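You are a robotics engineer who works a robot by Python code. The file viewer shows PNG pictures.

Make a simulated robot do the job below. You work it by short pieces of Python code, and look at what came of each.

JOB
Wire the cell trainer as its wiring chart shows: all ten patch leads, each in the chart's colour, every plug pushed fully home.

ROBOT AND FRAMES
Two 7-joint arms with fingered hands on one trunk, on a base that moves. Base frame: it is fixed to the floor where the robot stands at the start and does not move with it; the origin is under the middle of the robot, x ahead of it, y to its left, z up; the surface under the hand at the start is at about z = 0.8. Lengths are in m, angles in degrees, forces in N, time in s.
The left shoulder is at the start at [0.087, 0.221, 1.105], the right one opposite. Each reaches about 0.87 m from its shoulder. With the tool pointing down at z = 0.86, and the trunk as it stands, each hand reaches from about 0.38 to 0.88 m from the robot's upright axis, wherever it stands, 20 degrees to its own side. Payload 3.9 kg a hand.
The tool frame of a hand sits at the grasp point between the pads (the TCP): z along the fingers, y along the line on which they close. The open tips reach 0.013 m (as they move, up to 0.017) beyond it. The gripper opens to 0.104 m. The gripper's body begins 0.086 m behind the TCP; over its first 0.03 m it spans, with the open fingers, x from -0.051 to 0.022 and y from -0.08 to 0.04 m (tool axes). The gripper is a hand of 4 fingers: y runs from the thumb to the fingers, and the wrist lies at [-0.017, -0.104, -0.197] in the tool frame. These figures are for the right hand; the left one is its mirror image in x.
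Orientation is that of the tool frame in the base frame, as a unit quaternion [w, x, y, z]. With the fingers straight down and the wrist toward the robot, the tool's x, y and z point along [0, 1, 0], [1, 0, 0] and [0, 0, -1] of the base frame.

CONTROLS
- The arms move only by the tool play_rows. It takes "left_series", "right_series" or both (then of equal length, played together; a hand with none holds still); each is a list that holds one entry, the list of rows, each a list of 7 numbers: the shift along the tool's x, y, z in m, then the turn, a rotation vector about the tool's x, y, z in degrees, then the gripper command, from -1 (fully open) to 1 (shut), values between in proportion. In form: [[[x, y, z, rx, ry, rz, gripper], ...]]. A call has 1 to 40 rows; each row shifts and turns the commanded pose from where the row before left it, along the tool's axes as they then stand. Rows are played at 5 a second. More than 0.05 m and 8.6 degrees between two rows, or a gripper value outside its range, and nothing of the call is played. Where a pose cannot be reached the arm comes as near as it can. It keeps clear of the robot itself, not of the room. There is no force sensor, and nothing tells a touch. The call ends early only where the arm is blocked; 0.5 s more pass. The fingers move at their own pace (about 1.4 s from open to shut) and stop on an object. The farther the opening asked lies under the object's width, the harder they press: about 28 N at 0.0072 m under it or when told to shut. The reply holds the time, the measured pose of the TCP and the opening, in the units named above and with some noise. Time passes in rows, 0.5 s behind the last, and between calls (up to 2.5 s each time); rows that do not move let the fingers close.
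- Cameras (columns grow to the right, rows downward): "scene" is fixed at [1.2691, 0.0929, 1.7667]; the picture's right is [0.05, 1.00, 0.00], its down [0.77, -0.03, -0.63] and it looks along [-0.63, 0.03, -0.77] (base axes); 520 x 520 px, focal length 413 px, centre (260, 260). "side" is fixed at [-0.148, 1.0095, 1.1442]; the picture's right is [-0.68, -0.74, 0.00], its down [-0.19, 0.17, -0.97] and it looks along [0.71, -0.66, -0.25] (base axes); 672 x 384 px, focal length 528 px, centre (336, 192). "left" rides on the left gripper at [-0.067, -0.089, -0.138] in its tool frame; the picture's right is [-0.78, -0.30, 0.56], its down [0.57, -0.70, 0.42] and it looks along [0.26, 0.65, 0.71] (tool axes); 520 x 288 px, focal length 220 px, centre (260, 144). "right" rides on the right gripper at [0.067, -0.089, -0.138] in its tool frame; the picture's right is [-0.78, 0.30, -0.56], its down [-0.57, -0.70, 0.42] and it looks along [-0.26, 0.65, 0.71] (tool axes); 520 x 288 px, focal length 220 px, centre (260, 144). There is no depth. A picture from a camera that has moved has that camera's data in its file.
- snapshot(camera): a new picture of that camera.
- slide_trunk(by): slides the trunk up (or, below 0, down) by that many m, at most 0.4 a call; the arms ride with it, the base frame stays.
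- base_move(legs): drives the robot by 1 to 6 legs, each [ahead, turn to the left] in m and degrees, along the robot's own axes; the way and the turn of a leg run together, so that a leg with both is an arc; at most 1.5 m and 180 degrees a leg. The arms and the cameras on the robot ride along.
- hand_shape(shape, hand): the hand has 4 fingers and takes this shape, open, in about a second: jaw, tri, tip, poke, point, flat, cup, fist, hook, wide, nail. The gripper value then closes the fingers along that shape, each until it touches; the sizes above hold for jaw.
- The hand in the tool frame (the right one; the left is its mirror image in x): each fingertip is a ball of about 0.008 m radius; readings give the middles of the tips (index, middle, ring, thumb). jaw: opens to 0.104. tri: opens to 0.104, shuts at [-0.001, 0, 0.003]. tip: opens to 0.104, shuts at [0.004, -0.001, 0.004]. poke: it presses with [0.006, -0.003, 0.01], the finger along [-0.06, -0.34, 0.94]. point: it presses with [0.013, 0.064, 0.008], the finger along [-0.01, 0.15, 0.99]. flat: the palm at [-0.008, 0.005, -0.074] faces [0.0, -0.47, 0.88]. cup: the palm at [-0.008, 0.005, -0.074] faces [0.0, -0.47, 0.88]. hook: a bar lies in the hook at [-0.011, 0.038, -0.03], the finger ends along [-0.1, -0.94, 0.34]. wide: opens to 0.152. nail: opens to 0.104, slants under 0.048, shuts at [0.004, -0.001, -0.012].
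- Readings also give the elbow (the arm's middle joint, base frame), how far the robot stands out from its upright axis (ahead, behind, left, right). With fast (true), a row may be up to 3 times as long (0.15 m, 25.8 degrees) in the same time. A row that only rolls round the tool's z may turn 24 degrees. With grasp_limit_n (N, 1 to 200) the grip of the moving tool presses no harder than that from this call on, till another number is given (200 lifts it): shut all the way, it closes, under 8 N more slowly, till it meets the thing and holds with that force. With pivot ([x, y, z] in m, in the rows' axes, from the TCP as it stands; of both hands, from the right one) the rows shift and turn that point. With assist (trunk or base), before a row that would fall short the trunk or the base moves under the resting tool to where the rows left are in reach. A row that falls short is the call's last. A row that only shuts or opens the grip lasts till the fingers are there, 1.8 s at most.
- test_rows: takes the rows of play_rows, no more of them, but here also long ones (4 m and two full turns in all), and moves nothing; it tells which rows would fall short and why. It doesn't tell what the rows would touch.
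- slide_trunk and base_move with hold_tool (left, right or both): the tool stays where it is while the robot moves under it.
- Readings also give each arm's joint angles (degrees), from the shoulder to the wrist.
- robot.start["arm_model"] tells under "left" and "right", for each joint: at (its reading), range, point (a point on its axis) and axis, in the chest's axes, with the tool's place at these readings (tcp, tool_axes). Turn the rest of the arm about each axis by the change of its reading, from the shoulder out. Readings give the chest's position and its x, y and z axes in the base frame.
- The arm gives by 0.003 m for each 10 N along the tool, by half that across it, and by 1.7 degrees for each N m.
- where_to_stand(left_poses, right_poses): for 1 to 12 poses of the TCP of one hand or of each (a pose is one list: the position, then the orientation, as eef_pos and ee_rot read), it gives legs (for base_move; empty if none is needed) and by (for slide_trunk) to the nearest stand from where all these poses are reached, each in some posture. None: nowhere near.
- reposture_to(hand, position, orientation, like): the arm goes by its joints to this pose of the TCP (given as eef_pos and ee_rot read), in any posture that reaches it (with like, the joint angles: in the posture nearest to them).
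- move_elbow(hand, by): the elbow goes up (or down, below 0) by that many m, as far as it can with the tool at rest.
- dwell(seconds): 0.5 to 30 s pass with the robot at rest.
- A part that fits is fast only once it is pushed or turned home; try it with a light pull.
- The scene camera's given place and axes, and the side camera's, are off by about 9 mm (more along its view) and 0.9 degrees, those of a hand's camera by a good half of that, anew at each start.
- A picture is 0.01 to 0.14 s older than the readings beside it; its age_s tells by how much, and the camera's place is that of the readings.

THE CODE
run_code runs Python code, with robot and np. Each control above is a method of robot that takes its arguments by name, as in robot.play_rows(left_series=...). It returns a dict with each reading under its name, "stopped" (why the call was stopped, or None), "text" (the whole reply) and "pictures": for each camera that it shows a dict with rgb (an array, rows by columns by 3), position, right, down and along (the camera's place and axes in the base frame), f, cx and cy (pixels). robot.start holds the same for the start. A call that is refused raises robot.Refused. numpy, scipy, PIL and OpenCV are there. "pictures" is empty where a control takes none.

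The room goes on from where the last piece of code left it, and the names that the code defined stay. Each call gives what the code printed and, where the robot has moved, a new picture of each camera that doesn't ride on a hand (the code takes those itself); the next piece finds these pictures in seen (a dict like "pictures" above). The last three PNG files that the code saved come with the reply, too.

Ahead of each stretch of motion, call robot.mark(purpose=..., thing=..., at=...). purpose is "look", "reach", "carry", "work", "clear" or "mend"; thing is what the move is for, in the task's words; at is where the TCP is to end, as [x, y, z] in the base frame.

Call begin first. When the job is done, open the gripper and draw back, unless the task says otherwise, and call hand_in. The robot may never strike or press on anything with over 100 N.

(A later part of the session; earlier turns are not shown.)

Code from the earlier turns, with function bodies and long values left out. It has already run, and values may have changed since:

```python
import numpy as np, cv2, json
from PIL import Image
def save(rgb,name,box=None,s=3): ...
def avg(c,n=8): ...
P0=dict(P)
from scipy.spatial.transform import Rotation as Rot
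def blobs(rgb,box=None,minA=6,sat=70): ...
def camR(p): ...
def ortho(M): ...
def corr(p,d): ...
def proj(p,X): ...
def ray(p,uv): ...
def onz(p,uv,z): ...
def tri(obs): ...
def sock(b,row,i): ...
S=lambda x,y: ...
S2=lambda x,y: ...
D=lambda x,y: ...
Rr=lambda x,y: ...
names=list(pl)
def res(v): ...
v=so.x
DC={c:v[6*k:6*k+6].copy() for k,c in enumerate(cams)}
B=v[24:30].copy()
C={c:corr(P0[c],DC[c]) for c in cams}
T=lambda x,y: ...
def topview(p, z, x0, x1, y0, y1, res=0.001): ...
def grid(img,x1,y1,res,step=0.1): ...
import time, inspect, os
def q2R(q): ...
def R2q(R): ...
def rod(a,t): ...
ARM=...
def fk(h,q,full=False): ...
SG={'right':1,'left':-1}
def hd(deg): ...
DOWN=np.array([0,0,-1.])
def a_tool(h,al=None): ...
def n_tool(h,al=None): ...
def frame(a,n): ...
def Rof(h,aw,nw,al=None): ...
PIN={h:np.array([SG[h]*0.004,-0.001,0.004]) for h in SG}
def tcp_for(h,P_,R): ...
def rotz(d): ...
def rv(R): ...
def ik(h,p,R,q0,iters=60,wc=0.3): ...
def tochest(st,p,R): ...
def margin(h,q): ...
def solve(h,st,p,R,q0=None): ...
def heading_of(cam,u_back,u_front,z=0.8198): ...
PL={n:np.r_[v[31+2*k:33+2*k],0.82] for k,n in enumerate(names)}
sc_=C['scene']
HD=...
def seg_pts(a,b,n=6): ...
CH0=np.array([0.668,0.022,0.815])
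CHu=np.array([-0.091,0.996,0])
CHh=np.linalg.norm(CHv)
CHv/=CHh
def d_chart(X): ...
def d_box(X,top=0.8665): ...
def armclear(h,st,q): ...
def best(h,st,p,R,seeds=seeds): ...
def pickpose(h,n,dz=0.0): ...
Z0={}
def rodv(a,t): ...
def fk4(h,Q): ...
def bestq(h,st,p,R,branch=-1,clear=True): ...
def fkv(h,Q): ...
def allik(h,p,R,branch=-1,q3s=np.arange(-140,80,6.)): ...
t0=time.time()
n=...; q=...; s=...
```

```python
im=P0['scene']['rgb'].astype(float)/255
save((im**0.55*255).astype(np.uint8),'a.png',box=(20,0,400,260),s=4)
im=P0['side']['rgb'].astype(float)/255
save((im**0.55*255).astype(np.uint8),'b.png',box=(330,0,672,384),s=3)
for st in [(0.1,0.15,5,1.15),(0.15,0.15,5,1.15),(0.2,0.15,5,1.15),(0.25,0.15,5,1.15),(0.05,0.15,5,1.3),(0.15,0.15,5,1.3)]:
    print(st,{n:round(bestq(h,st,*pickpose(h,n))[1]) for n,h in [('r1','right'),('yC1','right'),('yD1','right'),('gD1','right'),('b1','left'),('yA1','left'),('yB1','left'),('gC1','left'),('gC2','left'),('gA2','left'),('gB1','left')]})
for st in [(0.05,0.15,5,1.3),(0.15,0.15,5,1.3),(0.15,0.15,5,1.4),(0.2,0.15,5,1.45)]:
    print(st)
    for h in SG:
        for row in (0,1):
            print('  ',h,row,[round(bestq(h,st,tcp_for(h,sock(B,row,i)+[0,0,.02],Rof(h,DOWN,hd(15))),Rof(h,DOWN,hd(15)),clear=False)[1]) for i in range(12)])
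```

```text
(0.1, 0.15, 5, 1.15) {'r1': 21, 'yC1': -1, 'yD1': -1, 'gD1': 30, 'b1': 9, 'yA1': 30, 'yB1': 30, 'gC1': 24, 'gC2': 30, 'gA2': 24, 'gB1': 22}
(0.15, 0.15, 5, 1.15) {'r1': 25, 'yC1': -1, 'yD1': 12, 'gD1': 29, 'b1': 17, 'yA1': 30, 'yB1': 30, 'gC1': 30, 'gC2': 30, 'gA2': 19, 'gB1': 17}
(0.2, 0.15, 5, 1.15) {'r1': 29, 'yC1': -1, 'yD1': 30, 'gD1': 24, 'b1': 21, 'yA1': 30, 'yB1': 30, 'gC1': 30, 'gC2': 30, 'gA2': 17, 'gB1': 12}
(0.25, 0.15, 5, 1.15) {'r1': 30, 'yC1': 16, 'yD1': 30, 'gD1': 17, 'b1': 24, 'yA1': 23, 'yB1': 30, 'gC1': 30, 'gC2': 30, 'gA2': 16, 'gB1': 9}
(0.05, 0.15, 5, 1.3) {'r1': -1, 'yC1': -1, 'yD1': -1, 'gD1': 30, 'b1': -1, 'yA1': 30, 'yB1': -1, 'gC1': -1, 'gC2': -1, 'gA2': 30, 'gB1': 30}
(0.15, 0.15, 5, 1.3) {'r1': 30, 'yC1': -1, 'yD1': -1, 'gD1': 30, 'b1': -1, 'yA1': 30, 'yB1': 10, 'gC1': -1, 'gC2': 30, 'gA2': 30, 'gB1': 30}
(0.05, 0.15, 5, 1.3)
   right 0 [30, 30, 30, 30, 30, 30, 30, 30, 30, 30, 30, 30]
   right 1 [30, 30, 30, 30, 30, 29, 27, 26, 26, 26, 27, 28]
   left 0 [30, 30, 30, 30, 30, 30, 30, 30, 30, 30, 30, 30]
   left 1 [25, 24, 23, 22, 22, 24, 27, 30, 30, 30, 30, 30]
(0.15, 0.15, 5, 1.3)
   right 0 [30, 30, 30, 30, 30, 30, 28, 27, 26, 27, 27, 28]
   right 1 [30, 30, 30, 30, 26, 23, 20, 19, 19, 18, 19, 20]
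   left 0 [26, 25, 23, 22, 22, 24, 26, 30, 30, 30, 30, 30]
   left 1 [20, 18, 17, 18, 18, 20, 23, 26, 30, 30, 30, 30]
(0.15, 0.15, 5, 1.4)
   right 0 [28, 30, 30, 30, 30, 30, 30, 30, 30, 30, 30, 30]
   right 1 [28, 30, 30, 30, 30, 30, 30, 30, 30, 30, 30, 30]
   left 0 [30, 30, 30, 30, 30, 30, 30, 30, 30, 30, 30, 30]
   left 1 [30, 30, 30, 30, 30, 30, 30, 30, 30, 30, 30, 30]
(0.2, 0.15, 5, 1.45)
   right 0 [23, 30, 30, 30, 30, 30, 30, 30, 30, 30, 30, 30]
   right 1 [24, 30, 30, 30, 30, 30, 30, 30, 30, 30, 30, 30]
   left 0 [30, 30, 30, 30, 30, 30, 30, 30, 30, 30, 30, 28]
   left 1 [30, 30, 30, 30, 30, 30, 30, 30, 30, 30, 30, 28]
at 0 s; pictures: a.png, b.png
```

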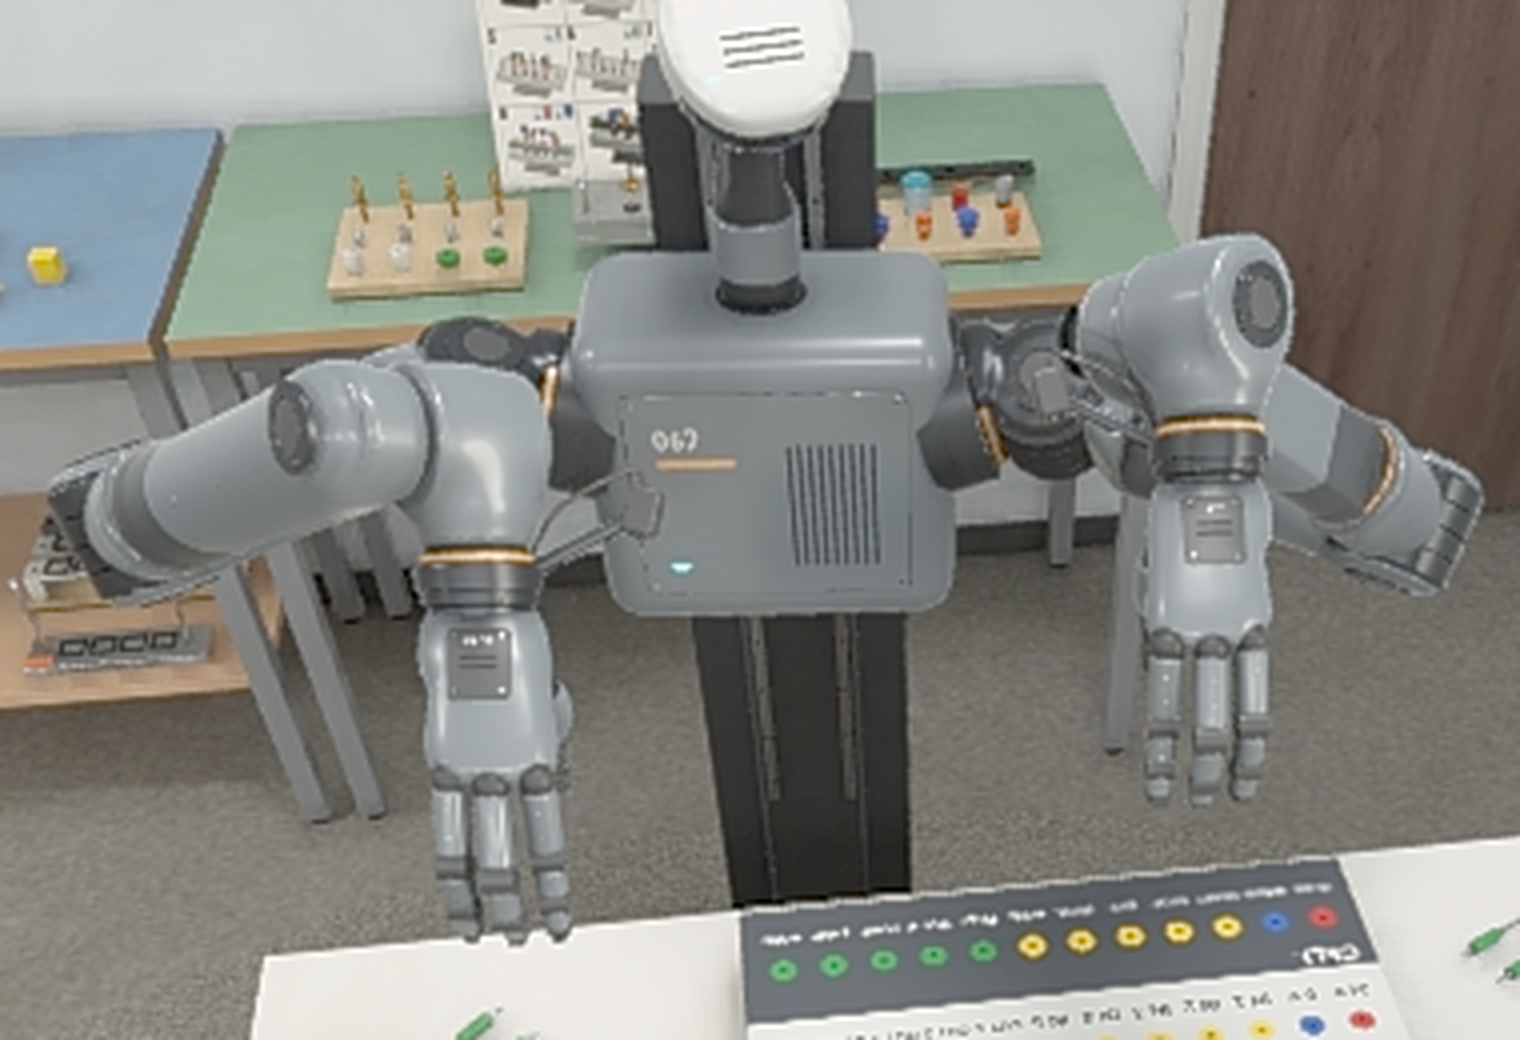

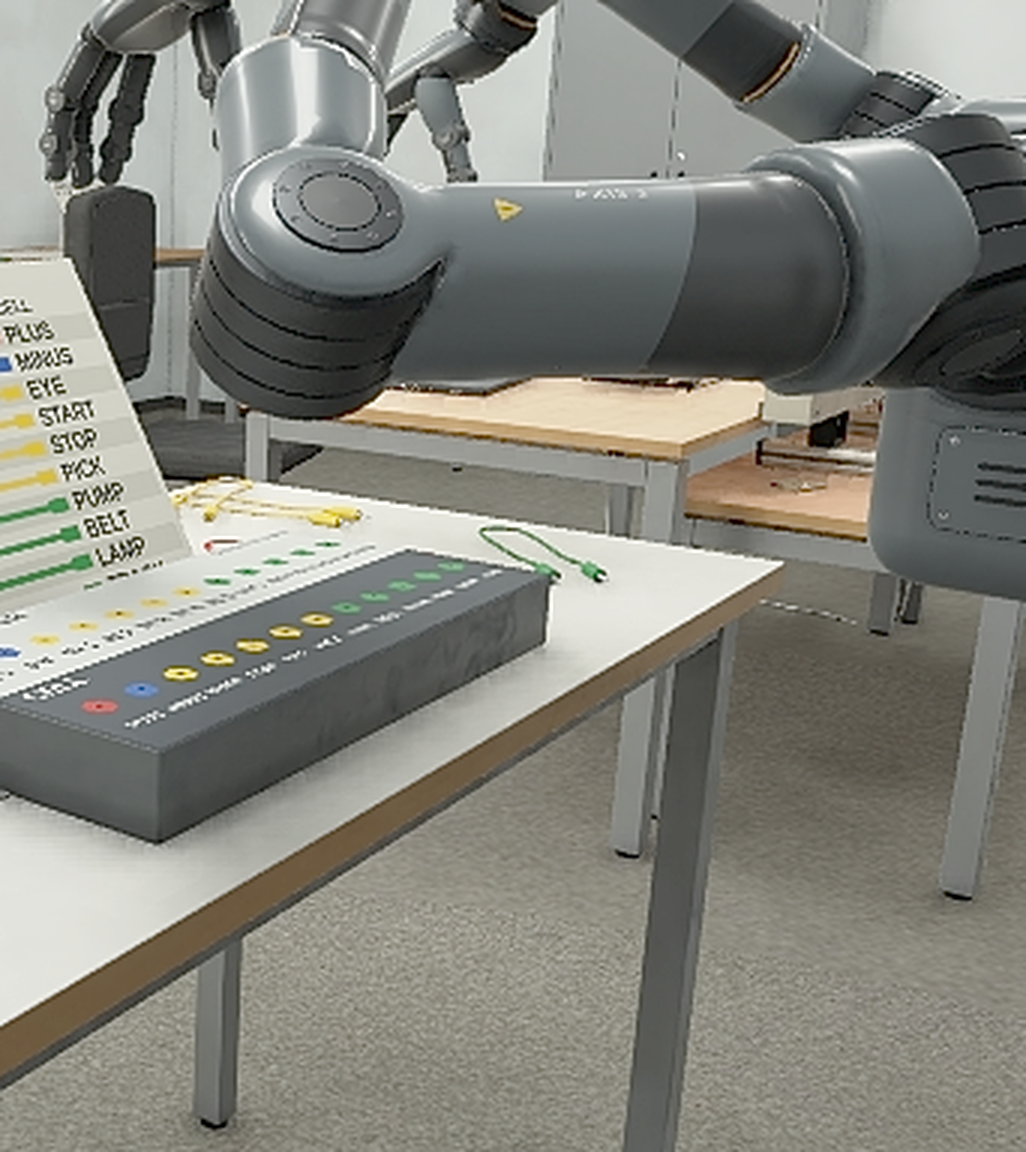

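```python
LOG=[]; LAST=dict(robot.start)
def upd(r):
    global LAST
    if 'left_eef_pos' in r: LAST=r; LOG.append({k:r[k] for k in r if k not in('pictures','text')})
    if r.get('stopped'): print('STOPPED:',r['stopped'])
    return r
def stand():
    b=LAST['robot x, y, heading']; c=LAST['chest position']; ax=np.array(LAST['chest axes'])
    return (c[0],c[1],np.degrees(np.arctan2(ax[0][1],ax[0][0])),c[2])
def pose(h): return np.array(LAST[h+'_eef_pos'],float),q2R(LAST[h+'_ee_rot'])
def joints(h): return np.array(LAST[h+'_joint angles'],float)
def show(hs=('left','right')):
    print('t',LAST['clock'],'stand',np.array(stand()))
    for h in hs:
        p,R=pose(h); print(h,'pinch',p+R@PIN[h],'a',(R@a_tool(h)).round(3),'n',(R@n_tool(h)).round(3),'w',LAST[h+'_width'],'q',joints(h).round())
def gcmd(w): return float(np.clip(1-2*w/0.104,-1,1))
for st in [(0.13,0.17,5,1.18),(0.15,0.17,5,1.18),(0.15,0.17,5,1.22)]:
    for n,h in [('r1','right'),('r2','right'),('gD1','right'),('b1','left'),('b2','left'),('yA1','left'),('yB1','left'),('gC1','left'),('gC2','left'),('gA2','left'),('gB1','left')]:
        q,s,k=bestq(h,st,*pickpose(h,n)); print(st,n,None if q is None else q.round(),round(s),k)
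for st in [(0.15,0.17,5,1.35),(0.15,0.17,5,1.4)]:
  for h,row,i in [('right',0,0),('right',0,5),('right',0,11),('left',1,0),('left',1,5),('left',1,10)]:
    for be in (5,25):
        R=Rof(h,DOWN,hd(be)); p=tcp_for(h,sock(B,row,i)+[0,0,.02],R)
        qs,m=allik(h,*tochest(st,p,R)); print(st,h,row,i,be,'q3 range',qs[m>8][:,2].min().round(),qs[m>8][:,2].max().round(),qs[np.argmax(m)].round())
```

```text
(0.13, 0.17, 5, 1.18) r1 [ 67.  67. -92.  77. 138. -91. -82.] 24 13
(0.13, 0.17, 5, 1.18) r2 [ 70.  65. -98.  67. 141. -94. -89.] 21 11
(0.13, 0.17, 5, 1.18) gD1 [-25.  80.   4.  99. 130. -72. -50.] 30 10
(0.13, 0.17, 5, 1.18) b1 [ 66.  66. -98.  55. 145. -97. -92.] 18 10
(0.13, 0.17, 5, 1.18) b2 [  66.   59. -104.   37.  149. -104. -101.] 11 6
(0.13, 0.17, 5, 1.18) yA1 [ 36.  83. -74. 100.  27.  -5. 104.] 30 24
(0.13, 0.17, 5, 1.18) yB1 [ 59.  58. -74.  63. 129. -30.  -4.] 30 30
(0.13, 0.17, 5, 1.18) gC1 [ 41.  68. -50.  59. 134. -79. -51.] 30 16
(0.13, 0.17, 5, 1.18) gC2 [ 30.  81. -50.  86. 134. -35. -18.] 30 27
(0.13, 0.17, 5, 1.18) gA2 [ -22.  122.  -50.  120.  -87.  -35. -128.] 24 19
(0.13, 0.17, 5, 1.18) gB1 [-26.  11.  10. 122. -22. -67. 103.] 22 8
(0.15, 0.17, 5, 1.18) r1 [ 67.  71. -92.  83. 137. -88. -81.] 27 14
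(0.15, 0.17, 5, 1.18) r2 [ 69.  69. -98.  75. 140. -91. -87.] 24 13
(0.15, 0.17, 5, 1.18) gD1 [-31.  77.  10. 103. 128. -73. -49.] 30 9
(0.15, 0.17, 5, 1.18) b1 [ 63.  72. -92.  63. 142. -95. -89.] 20 12
(0.15, 0.17, 5, 1.18) b2 [  67.   66. -104.   48.  148. -100.  -99.] 15 8
(0.15, 0.17, 5, 1.18) yA1 [ 29.  85. -68. 103.  23.  -5. 106.] 30 23
(0.15, 0.17, 5, 1.18) yB1 [ 61.  63. -80.  70. 134. -25.  -5.] 30 30
(0.15, 0.17, 5, 1.18) gC1 [ 34.  71. -44.  66. 132. -78. -50.] 30 16
(0.15, 0.17, 5, 1.18) gC2 [ 23.  83. -44.  90. 133. -34. -17.] 30 26
(0.15, 0.17, 5, 1.18) gA2 [ -19.  123.  -56.  121.  -89.  -38. -128.] 23 17
(0.15, 0.17, 5, 1.18) gB1 [-25.  -2.  16. 124. -25. -62.  91.] 20 18
(0.15, 0.17, 5, 1.22) r1 [ 63.  66. -92.  77. 136. -86. -84.] 28 15
(0.15, 0.17, 5, 1.22) r2 [ 66.  64. -98.  68. 140. -89. -90.] 24 14
(0.15, 0.17, 5, 1.22) gD1 [-24.  78.  -2.  98. 129. -69. -54.] 30 12
(0.15, 0.17, 5, 1.22) b1 [ 59.  66. -92.  55. 141. -94. -93.] 21 12
(0.15, 0.17, 5, 1.22) b2 [  62.   57. -104.   36.  149. -101. -103.] 14 9
(0.15, 0.17, 5, 1.22) yA1 [ 27.  79. -68.  93.  -1.   0. 126.] 30 25
(0.15, 0.17, 5, 1.22) yB1 [ 55.  58. -74.  63. 132. -27.  -9.] 30 30
(0.15, 0.17, 5, 1.22) gC1 [ 37.  66. -50.  58. 134. -77. -55.] 30 17
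(0.15, 0.17, 5, 1.22) gC2 [ 22.  77. -44.  85. 131. -35. -21.] 30 27
(0.15, 0.17, 5, 1.22) gA2 [ -30.  113.  -44.  114.  -89.  -36. -133.] 30 24
(0.15, 0.17, 5, 1.22) gB1 [-30.   8.  10. 118. -25. -58. 105.] 26 18
(0.15, 0.17, 5, 1.35) right 0 0 5 q3 range -134.0 -56.0 [ 35.   8. -98.  81. -38. -50.  28.]
(0.15, 0.17, 5, 1.35) right 0 0 25 q3 range -134.0 -56.0 [ 40.  16. -98.  85. -40. -28.  26.]
(0.15, 0.17, 5, 1.35) right 0 5 5 q3 range -134.0 -38.0 [  5.  38. -74. 105. -53. -29.  15.]
(0.15, 0.17, 5, 1.35) right 0 5 25 q3 range -134.0 -32.0 [  45.   49. -104.  103.  -74.  -23.   62.]
(0.15, 0.17, 5, 1.35) right 0 11 5 q3 range -134.0 4.0 [  42.   77. -110.  108.  -95.  -37.   89.]
(0.15, 0.17, 5, 1.35) right 0 11 25 q3 range -134.0 16.0 [  56.   77. -116.  104. -130.  -34.  120.]
(0.15, 0.17, 5, 1.35) left 1 0 5 q3 range -134.0 4.0 [  34.   83. -116.  114. -102.  -47.   85.]
(0.15, 0.17, 5, 1.35) left 1 0 25 q3 range -134.0 -26.0 [ -34.   69.  -44.  116. -102.  -31.   70.]
(0.15, 0.17, 5, 1.35) left 1 5 5 q3 range -134.0 -44.0 [-26.  45. -56. 114. -86. -14.  28.]
(0.15, 0.17, 5, 1.35) left 1 5 25 q3 range -134.0 -50.0 [-28.  35. -62. 110. -84. -36.  26.]
(0.15, 0.17, 5, 1.35) left 1 10 5 q3 range -134.0 -62.0 [ 16.  19. -98.  97. -54. -54.  21.]
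(0.15, 0.17, 5, 1.35) left 1 10 25 q3 range -134.0 -62.0 [ 12.   7. -98.  87. -55. -73.  28.]
(0.15, 0.17, 5, 1.4) right 0 0 5 q3 range -134.0 -50.0 [ 31.   4. -98.  69. -47. -44.  36.]
(0.15, 0.17, 5, 1.4) right 0 0 25 q3 range -134.0 -50.0 [ 37.  12. -98.  72. -57. -22.  42.]
(0.15, 0.17, 5, 1.4) right 0 5 5 q3 range -134.0 -32.0 [ -5.  29. -62.  93. -69. -16.  18.]
(0.15, 0.17, 5, 1.4) right 0 5 25 q3 range -134.0 -26.0 [ 33.  45. -92.  92. -96. -16.  75.]
(0.15, 0.17, 5, 1.4) right 0 11 5 q3 range -134.0 4.0 [  30.   71.  -98.   98. -103.  -34.   94.]
(0.15, 0.17, 5, 1.4) right 0 11 25 q3 range -134.0 16.0 [  47.   70. -110.   94. -133.  -35.  121.]
(0.15, 0.17, 5, 1.4) left 1 0 5 q3 range -134.0 10.0 [  22.   76. -104.  103. -107.  -45.   89.]
(0.15, 0.17, 5, 1.4) left 1 0 25 q3 range -134.0 -14.0 [ -23.   65.  -56.  106. -103.  -36.   75.]
(0.15, 0.17, 5, 1.4) left 1 5 5 q3 range -134.0 -38.0 [ -16.   45.  -62.  103. -100.  -18.   49.]
(0.15, 0.17, 5, 1.4) left 1 5 25 q3 range -134.0 -44.0 [-18.  36. -68. 100. -86. -41.  38.]
(0.15, 0.17, 5, 1.4) left 1 10 5 q3 range -134.0 -56.0 [  8.  17. -92.  85. -65. -45.  27.]
(0.15, 0.17, 5, 1.4) left 1 10 25 q3 range -134.0 -56.0 [  4.   5. -92.  75. -65. -63.  33.]
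at 0 s; pictures: none, as the robot has not moved
```

```python
robot.mark(purpose='reach',thing='red patch lead',at=[0.575,-0.135,0.92])
r=upd(robot.slide_trunk(by=0.11)); show()
r=upd(robot.base_move(legs=[[0,48.5],[0.226,0],[0,-43.3]])); show(); print(r['text'])
V=[]  # hand camera views kept for calibration
def shot(c,n=4):
    p=avg(c,n); p['cam']=c; p['t']=LAST['clock']; V.append(p); return p
pl_=shot('left'); pr_=shot('right')
save(pl_['rgb'],'l.png',s=2); save(pr_['rgb'],'r.png',s=2)
```

```text
t 2.0 stand [ 0.0004 -0.0014  0.      1.2081]
left pinch [0.5163 0.2473 1.247 ] a [ 0.    -0.819 -0.574] n [ 0.     0.574 -0.819] w 0.1038 q [  53.   70.   -9.  124.   75. -107.   50.]
right pinch [ 0.5812 -0.1082  1.2191] a [ 0.     0.819 -0.574] n [ 0.    -0.574 -0.819] w 0.1039 q [  82.   60.  -42.   93. -110.   95. -135.]
t 8.2 stand [0.148  0.1718 5.5031 1.2081]
left pinch [0.6369 0.469  1.2469] a [ 0.078 -0.815 -0.575] n [-0.053  0.572 -0.818] w 0.1038 q [  53.   70.   -9.  124.   75. -107.   50.]
right pinch [0.7376 0.1196 1.2208] a [-0.078  0.815 -0.574] n [ 0.054 -0.571 -0.819] w 0.1035 q [  83.   60.  -42.   93. -110.   95. -135.]
clock: 8.2
left_eef_pos: [0.6375, 0.4731, 1.2509]
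left_ee_rot: [0.0, 0.673, 0.74, 0.001]
left_width: 0.1038
left_shape: jaw
left_fingertips: [[-0.0117, 0.0582, 0.0029], [0.0114, 0.0592, 0.0041], [0.0354, 0.0601, -0.0004], [0.0004, -0.0595, 0.0007]]
left_joint angles: [53.3, 70.5, -9.0, 123.7, 74.9, -107.2, 50.3]
left_elbow: [0.3476, 0.6591, 1.2058]
right_eef_pos: [0.739, 0.1157, 1.2248]
right_ee_rot: [0.0, 0.673, 0.74, 0.0]
right_width: 0.1035
right_shape: jaw
right_fingertips: [[0.0118, 0.059, 0.0031], [-0.0109, 0.0597, 0.0043], [-0.0353, 0.06, 0.0005], [-0.001, -0.0598, 0.0008]]
right_joint angles: [82.6, 59.9, -41.8, 92.8, -110.3, 95.3, -135.2]
right_elbow: [0.5014, -0.1901, 1.2757]
trunk travel left (down, up): [-0.661, 0.279]
robot x, y, heading: [0.1467, 0.1716, 5.5]
stands out: [0.66, 0.243, 0.543, 0.47]
chest position: [0.148, 0.1718, 1.2081]
chest axes: [[0.9954, 0.0959, -0.0002], [-0.0959, 0.9954, -0.0008], [0.0001, 0.0008, 1.0]]
at 8 s; pictures: scene, side, l.png, r.png
```

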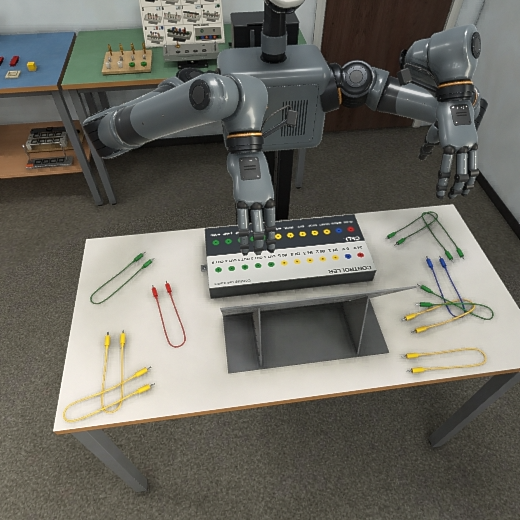

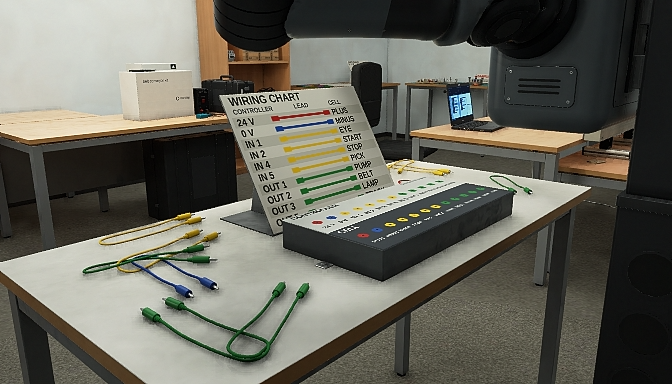

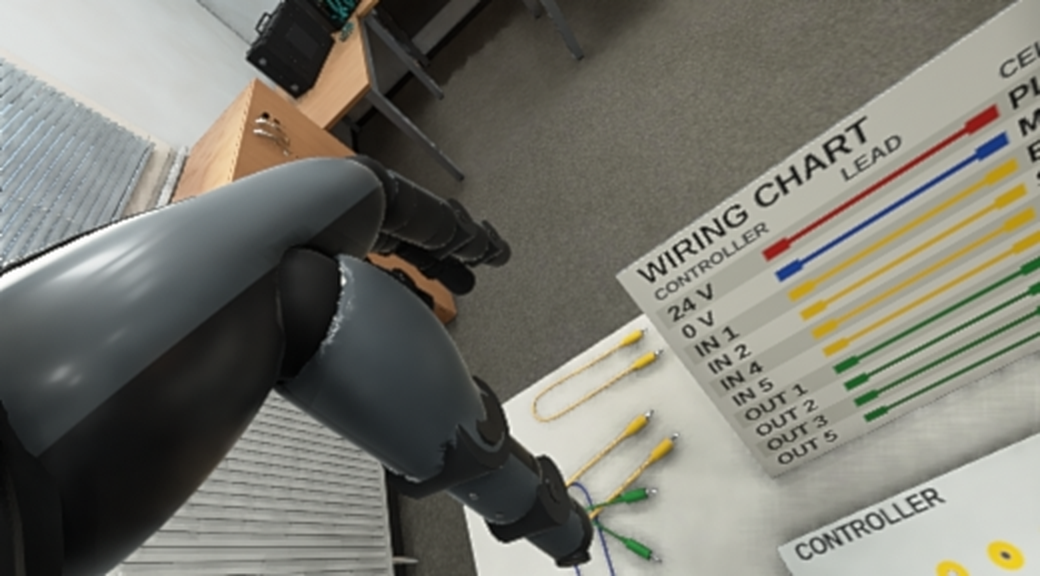

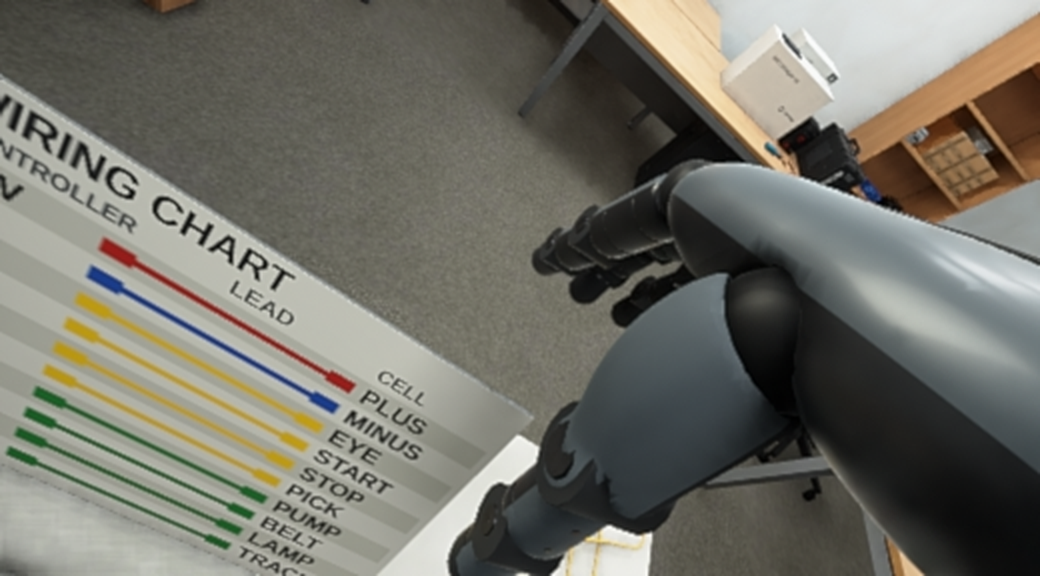

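```python
from scipy.spatial.transform import Slerp
from scipy.interpolate import PchipInterpolator
robot.mark(purpose='reach',thing='red patch lead',at=[0.575,-0.135,0.92])
r=upd(robot.hand_shape(shape='tip',hand='right')); r=upd(robot.hand_shape(shape='tip',hand='left'))
print(r['right_fingertips'],r['left_fingertips'],r['right_width'])
GR={'left':-1.,'right':-1.}
def dense(h,wps,start=None,N=200):
    # wps: list of (pinch position, R); smooth path of the pinch point, corners rounded
    p0,R0=pose(h) if start is None else start
    Ps=np.array([p0+R0@PIN[h]]+[np.asarray(w[0],float) for w in wps]); Rs=[R0]+[w[1] for w in wps]
    seg=[max(np.linalg.norm(Ps[i+1]-Ps[i])/0.045,np.degrees(np.linalg.norm(rv(Rs[i].T@Rs[i+1])))/8,1e-3) for i in range(len(wps))]
    s=np.r_[0,np.cumsum(seg)]; u=np.linspace(0,s[-1],N)
    PP=PchipInterpolator(s,Ps)(u) if len(wps)>1 else Ps[0]+(Ps[1]-Ps[0])*(u/s[-1])[:,None]
    RR=Slerp(s,Rot.from_matrix(np.array(Rs)))(np.clip(u,0,s[-1]))
    return PP-RR.apply(PIN[h]),RR
def plan(h,wps,g=None,n=None,vmax=0.045,wmax=7.8,start=None,ease=True,gspan=(0,1)):
    TP,RR=dense(h,wps,start)
    c=np.r_[0,np.cumsum(np.maximum(np.linalg.norm(np.diff(TP,axis=0),axis=1)/vmax,np.degrees((RR[:-1].inv()*RR[1:]).magnitude())/wmax)+1e-9)]
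    L=c[-1]; nmin=int(np.ceil(L+(1.5 if ease and L>1 else 0)))
    n=max(nmin,1) if n is None else n
    assert n>=nmin,(n,nmin)
    w=np.ones(n)
    if ease and n>=3: w[0]=0.6; w[-1]=0.35; w[-2]=min(w[-2],0.7)
    cc=np.r_[0,np.cumsum(w)]/w.sum()*L
    idx=np.interp(cc,c,np.arange(len(c)))
    Pk=np.stack([np.interp(idx,np.arange(len(c)),TP[:,j]) for j in range(3)],1); Rk=Slerp(np.arange(len(c)),RR)(idx)
    g0=GR[h]; g1=g0 if g is None else g; rows=[]
    for k in range(n):
        Rm=Rk[k].as_matrix(); f=np.clip(((k+1)/n-gspan[0])/(gspan[1]-gspan[0]),0,1)
        rows.append([float(x) for x in np.r_[Rm.T@(Pk[k+1]-Pk[k]),np.degrees((Rk[k].inv()*Rk[k+1]).as_rotvec()),g0+(g1-g0)*f]])
    return rows
def both(wl,wr,kl={},kr={}):
    n=max(len(plan('left',wl,**kl)),len(plan('right',wr,**kr)))
    return plan('left',wl,n=n,**kl),plan('right',wr,n=n,**kr)
def ser(left,right):
    k={}
    if left: k['left_series']=[left]
    if right: k['right_series']=[right]
    return k
def test(left=None,right=None):
    r=robot.test_rows(**ser(left,right)); print('TEST:',r['text'][:600]); return r
def play(left=None,right=None,**kw):
    r=upd(robot.play_rows(**ser(left,right),**kw))
    if left: GR['left']=left[-1][6]
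    if right: GR['right']=right[-1][6]
    extra=[l for l in r['text'].split('\n') if not any(l.startswith(k) for k in ('clock','left_','right_','trunk travel','robot x','stands out','chest '))]
    if extra: print('NOTE:',extra)
    return r
Rp=Rof('right',hd(HD['r1']),DOWN)
rowsR=plan('right',[(np.array([0.63,-0.08,1.10]),Slerp([0,1],Rot.from_matrix([pose('right')[1],Rp]))(0.6).as_matrix()),(PL['r1']+[0,0,0.10],Rp),(PL['r1']+[0,0,0.002],Rp)],g=gcmd(0.03))
print(len(rowsR)); t=test(right=rowsR); print(t.keys())
Rl=Rof('left',DOWN,hd(5))
rowsL=plan('left',[(np.array([0.44,0.50,1.05]),Rl)],g=gcmd(0.03)); print(len(rowsL)); test(left=rowsL)
for br in (-1,1):
    qs,m=allik('right',*tochest(stand(),*pickpose('right','r1')),br); print(br,qs[m>5][::3].round())
pl_=shot('left'); pr_=shot('right')
save(pl_['rgb'],'l.png',s=2)
save((((avg('scene')['rgb']/255.)**0.6)*255).astype(np.uint8),'a.png',box=(200,100,500,270),s=4)
```

```text
[[0.0124, 0.0586, 0.003], [-0.0108, -0.0036, -0.0456], [-0.0301, -0.0072, -0.0552], [-0.001, -0.0598, 0.0008]] [[-0.0123, 0.0583, 0.003], [0.011, -0.0033, -0.0414], [0.0303, -0.0068, -0.0477], [0.0004, -0.0595, 0.0007]] 0.0979
18
TEST: right hand would fall short: row 5, 6, 7, 8, 9, 10, 11, 12, 13, 14, 15, 16, 17, 18 (row 5: joint 7 at its end (1 is at the shoulder); short by 0.018 m and 6.0 degrees; another posture of the arm reaches the last pose; with assist the robot looks for a place from which the rows are in reach)
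right fingertips at the last pose, as now bent (base frame): [[0.547, -0.078, 0.829], [0.611, -0.12, 0.856], [0.632, -0.118, 0.852], [0.596, -0.186, 0.824]]
dict_keys(['stopped', 'text', 'right hand would fall short', 'right fingertips at the last pose, as now bent (base frame)', 'pictures'])
15
TEST: left hand would fall short: row 5, 6, 7, 8, 9, 10, 11, 12, 13, 14, 15 (row 5: joint 4 at its end (1 is at the shoulder); short by 0.017 m and 6.0 degrees; another posture of the arm reaches the last pose; with assist the robot looks for a place from which the rows are in reach)
left fingertips at the last pose, as now bent (base frame): [[0.439, 0.44, 1.044], [0.41, 0.499, 1.088], [0.416, 0.503, 1.107], [0.434, 0.558, 1.054]]
-1 [[  82.   61. -122.   75.  155.  -81.  -94.]
 [  71.   66. -104.   78.  143.  -84.  -87.]
 [  60.   68.  -86.   79.  133.  -89.  -81.]
 [  48.   67.  -68.   80.  124.  -94.  -77.]
 [  36.   63.  -50.   81.  115. -101.  -73.]]
1 [[  81.   61. -140.   67.  -16.   81.   66.]
 [  71.   65. -122.   65.  -29.   85.   73.]
 [  61.   67. -104.   63.  -40.   89.   78.]
 [  51.   66.  -86.   61.  -50.   93.   82.]
 [  42.   64.  -68.   60.  -61.   99.   85.]
 [  34.   59.  -50.   59.  -73.  105.   87.]]
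at 10 s; pictures: scene, side, l.png, a.png
```

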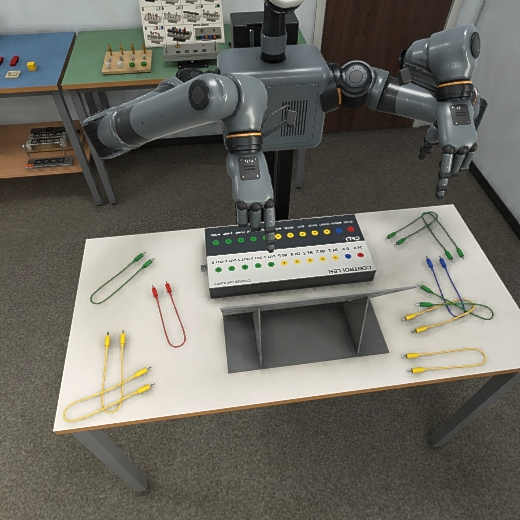

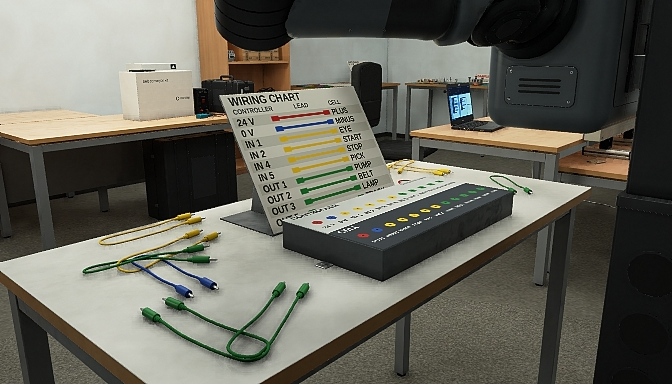

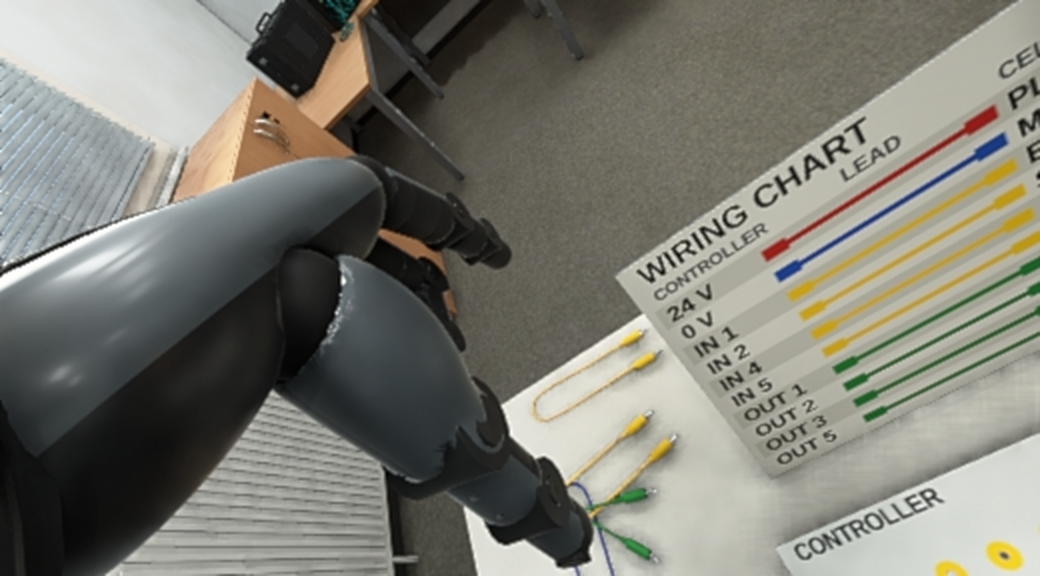

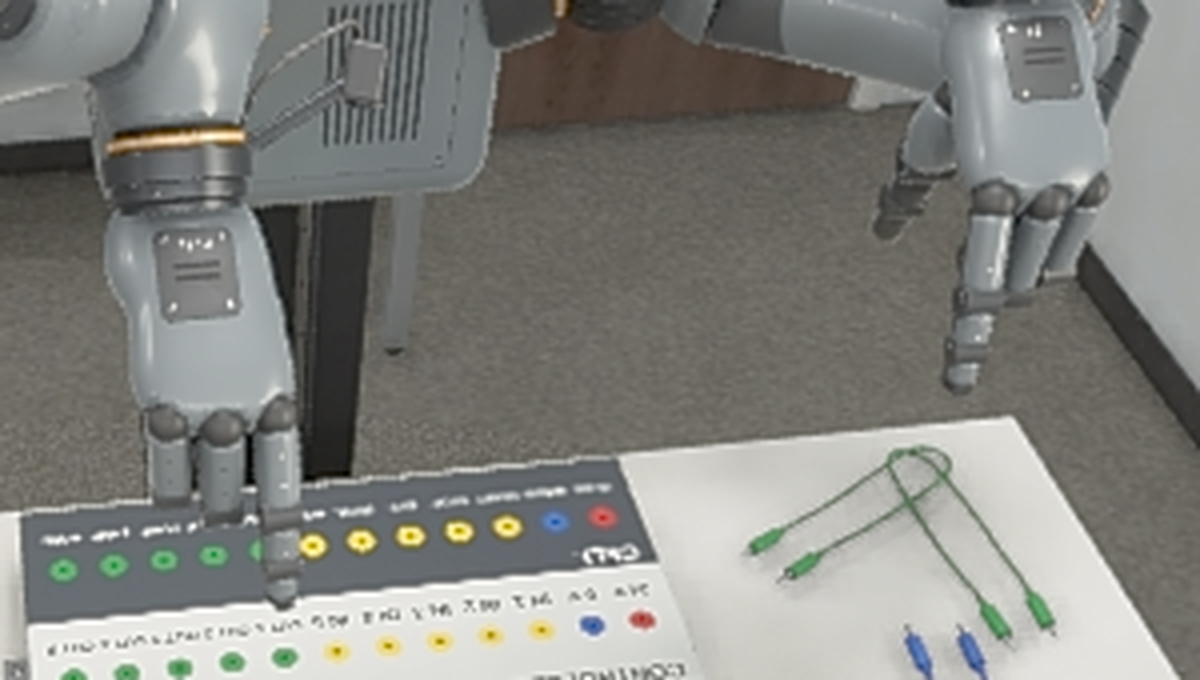

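```python
def onplane(p,uv,X0,n):
    d=ray(p,uv); return p['position']+d*((X0-p['position'])@n)/(d@n)
def cc(p): return corr(p,DC[p['cam']])
def totool(h,X): p,R=pose(h); return R.T@(X-p)
def fromtool(h,X): p,R=pose(h); return p+np.asarray(X)@R.T
pl_=shot('left',8); ps=avg('scene',8); ps['cam']='scene'
def gam(rgb,g=0.55): return (((rgb/255.)**g)*255).astype(np.uint8)
def overlay(p,box,s,pts=[],lines=[],g=1.0):
    im=np.array(Image.fromarray(gam(p['rgb'],g)).crop(box).resize((int((box[2]-box[0])*s),int((box[3]-box[1])*s)),Image.BICUBIC))
    f=lambda X:tuple(int(round(t)) for t in (proj(p,X)-box[:2])*s)
    for X in pts: cv2.drawMarker(im,f(X),(255,0,255),cv2.MARKER_CROSS,7,1)
    for L in lines:
        for a,b in zip(L[:-1],L[1:]): cv2.line(im,f(a),f(b),(0,255,255),1,cv2.LINE_AA)
    return im
def gl(h,x):
    L=[]
    for y in np.arange(-0.02,0.061,0.02): L.append([fromtool(h,[x,y,-0.06]),fromtool(h,[x,y,0])])
    for z in np.arange(-0.06,0.001,0.02): L.append([fromtool(h,[x,-0.02,z]),fromtool(h,[x,0.06,z])])
    return L
im1=overlay(cc(pl_),(170,70,310,200),7,pts=fromtool('left',LAST['left_fingertips']),lines=gl('left',0.011),g=0.45)
Image.fromarray(im1).save('a.png')
im2=overlay(cc(ps),(410,130,490,210),10,pts=fromtool('left',LAST['left_fingertips']),g=0.6)
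im3=overlay(cc(ps),(220,180,300,260),10,pts=fromtool('right',LAST['right_fingertips']),g=0.6)
Image.fromarray(np.hstack([im3,im2])).save('b.png')
```

```text
at 10 s; pictures: a.png, b.png
```

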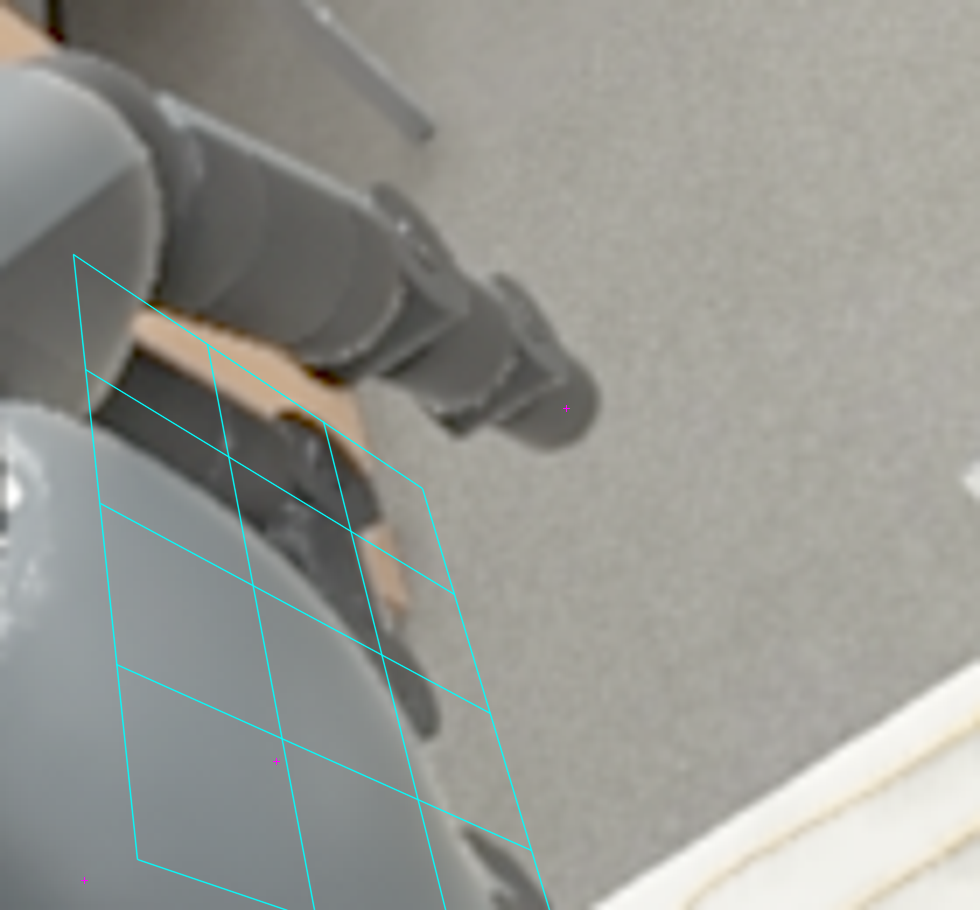

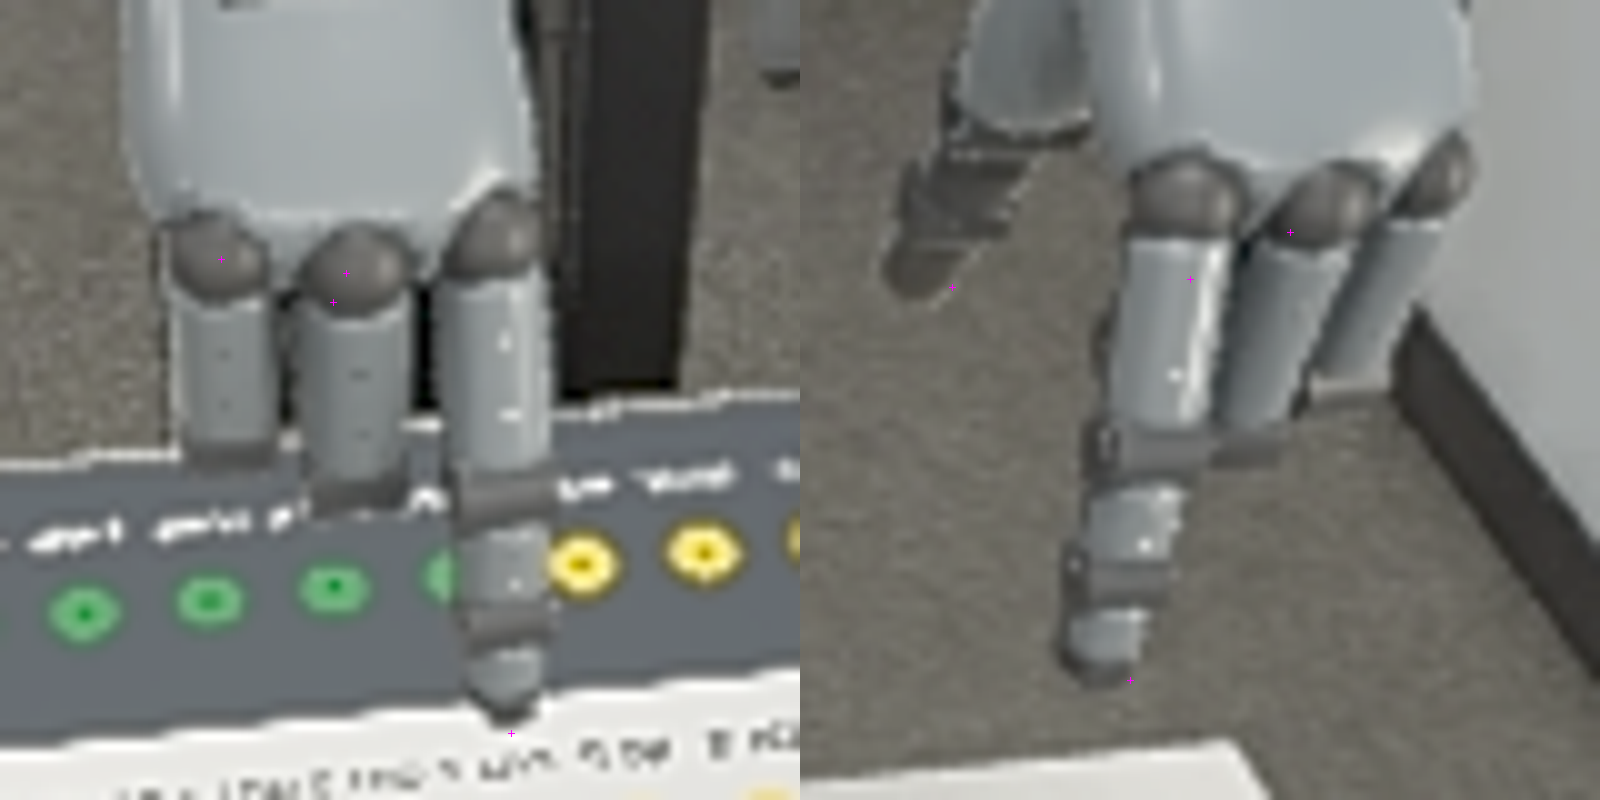

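```python
def world(h,st,q):
    p,R,pts,axs=fk(h,q,True); Z=rotz(st[2]); o=np.array([st[0],st[1],st[3]]); return Z@p+o,Z@R,pts@Z.T+o
def handclear(h,p,R):
    s=SG[h]; X=p+np.array([[s*0.012,0.059,0.003],[0,-0.06,0],[-s*0.035,0.04,-0.03],[0,0,0]])@R.T
    return (np.minimum(np.minimum(d_chart(X),d_box(X)),X[:,2]-0.814)-0.01).min()
def jpath(h,q0,q1,st=None,n=11):
    st=st or stand()
    for u in np.linspace(0,1,n):
        q=q0+(q1-q0)*u; p,R,W=world(h,st,q); print(round(u,1),p.round(3),'z-axis',R[:,2].round(2),'arm',round(armclear(h,st,q),3),'hand',round(handclear(h,p,R),3))
Rp=Rof('right',hd(HD['r1']),DOWN); pp=tcp_for('right',PL['r1']+[0.0,0,0.14],Rp)
for br in (1,-1):
    qs,m=allik('right',*tochest(stand(),pp,Rp),br); k=np.argmin(np.abs(qs[:,2]+86)); print(qs[k].round(),m[k])
    jpath('right',joints('right'),qs[k])
    if br==1: qlike=qs[k]
```

```text
[ 63.  81. -86.  77. -45. 101.  91.] 14.390898925356964
0.0 [0.739 0.115 1.224] z-axis [ 0.  0. -1.] arm 0.221 hand 0.139
0.1 [0.735 0.11  1.185] z-axis [-0.14  0.23 -0.96] arm 0.181 hand 0.091
0.2 [0.733 0.099 1.15 ] z-axis [-0.17  0.44 -0.88] arm 0.144 hand 0.048
0.3 [0.733 0.08  1.116] z-axis [-0.1   0.58 -0.81] arm 0.114 hand 0.034
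0.4 [0.73  0.054 1.081] z-axis [ 0.04  0.63 -0.78] arm 0.094 hand 0.044
0.5 [0.722 0.022 1.048] z-axis [ 0.18  0.57 -0.8 ] arm 0.091 hand 0.044
0.6 [ 0.705 -0.014  1.016] z-axis [ 0.25  0.41 -0.88] arm 0.1 hand 0.032
0.7 [ 0.68 -0.05  0.99] z-axis [ 0.21  0.2  -0.96] arm 0.111 hand 0.077
0.8 [ 0.647 -0.083  0.972] z-axis [ 0.04 -0.01 -1.  ] arm 0.123 hand 0.105
0.9 [ 0.611 -0.11   0.962] z-axis [-0.24 -0.15 -0.96] arm 0.14 hand 0.105
1.0 [ 0.577 -0.129  0.961] z-axis [-0.54 -0.19 -0.82] arm 0.157 hand 0.106
[ 73.  82. -86.  93. 141. -97. -72.] 18.352865676023484
0.0 [0.739 0.115 1.224] z-axis [ 0.  0. -1.] arm 0.221 hand 0.139
0.1 [0.693 0.199 1.238] z-axis [-0.22  0.41 -0.88] arm 0.227 hand 0.158
0.2 [0.666 0.252 1.304] z-axis [-0.42  0.76 -0.5 ] arm 0.254 hand 0.213
0.3 [0.695 0.255 1.391] z-axis [-0.38  0.92  0.05] arm 0.279 hand 0.267
0.4 [0.785 0.204 1.445] z-axis [-0.03  0.85  0.53] arm 0.275 hand 0.301
0.5 [0.897 0.111 1.419] z-axis [0.49 0.55 0.68] arm 0.241 hand 0.293
0.6 [0.97  0.001 1.309] z-axis [0.9  0.15 0.4 ] arm 0.184 hand 0.233
0.7 [ 0.958 -0.091  1.151] z-axis [ 0.97 -0.21 -0.15] arm 0.122 hand 0.151
0.8 [ 0.859 -0.141  1.012] z-axis [ 0.62 -0.39 -0.68] arm 0.104 hand 0.123
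0.9 [ 0.713 -0.146  0.944] z-axis [ 0.03 -0.35 -0.94] arm 0.124 hand 0.098
1.0 [ 0.577 -0.129  0.961] z-axis [-0.54 -0.19 -0.82] arm 0.157 hand 0.106
at 10 s; pictures: none, as the robot has not moved
```

```python
pp=tcp_for('right',PL['r1']+[-0.015,-0.01,0.17],Rp)
qs,m=allik('right',*tochest(stand(),pp,Rp),1); k=np.argmin(np.abs(qs[:,2]+98)); qlike=qs[k]; print(qlike.round(),m[k])
print(min(handclear('right',*world('right',stand(),joints('right')+(qlike-joints('right'))*u)[:2]) for u in np.linspace(0,1,30)))
robot.mark(purpose='reach',thing='red patch lead, first plug',at=pp.tolist())
r=upd(robot.reposture_to(hand='right',position=pp.tolist(),orientation=R2q(Rp),like=qlike.tolist())); show(); print(r['right_fingertips'])
pr_=shot('right',6); save(pr_['rgb'],'r.png',s=3)
```

```text
[ 74.  87. -98.  83. -41. 100.  89.] 15.007914673338746
0.041694859279148774
t 14.5 stand [0.1483 0.1714 5.5202 1.2079]
left pinch [0.6378 0.4683 1.2482] a [ 0.078 -0.815 -0.575] n [-0.053  0.572 -0.818] w 0.0983 q [  53.   70.   -9.  124.   75. -107.   50.]
right pinch [ 0.5588 -0.1413  0.9885] a [-0.944 -0.331  0.001] n [-0.001  0.001 -1.   ] w 0.0979 q [ 70.  86. -93.  83. -43. 101.  90.]
[[0.0124, 0.0586, 0.003], [-0.0108, -0.0036, -0.0456], [-0.0301, -0.0072, -0.0552], [-0.001, -0.0598, 0.0008]]
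at 15 s; pictures: scene, side, r.png
```

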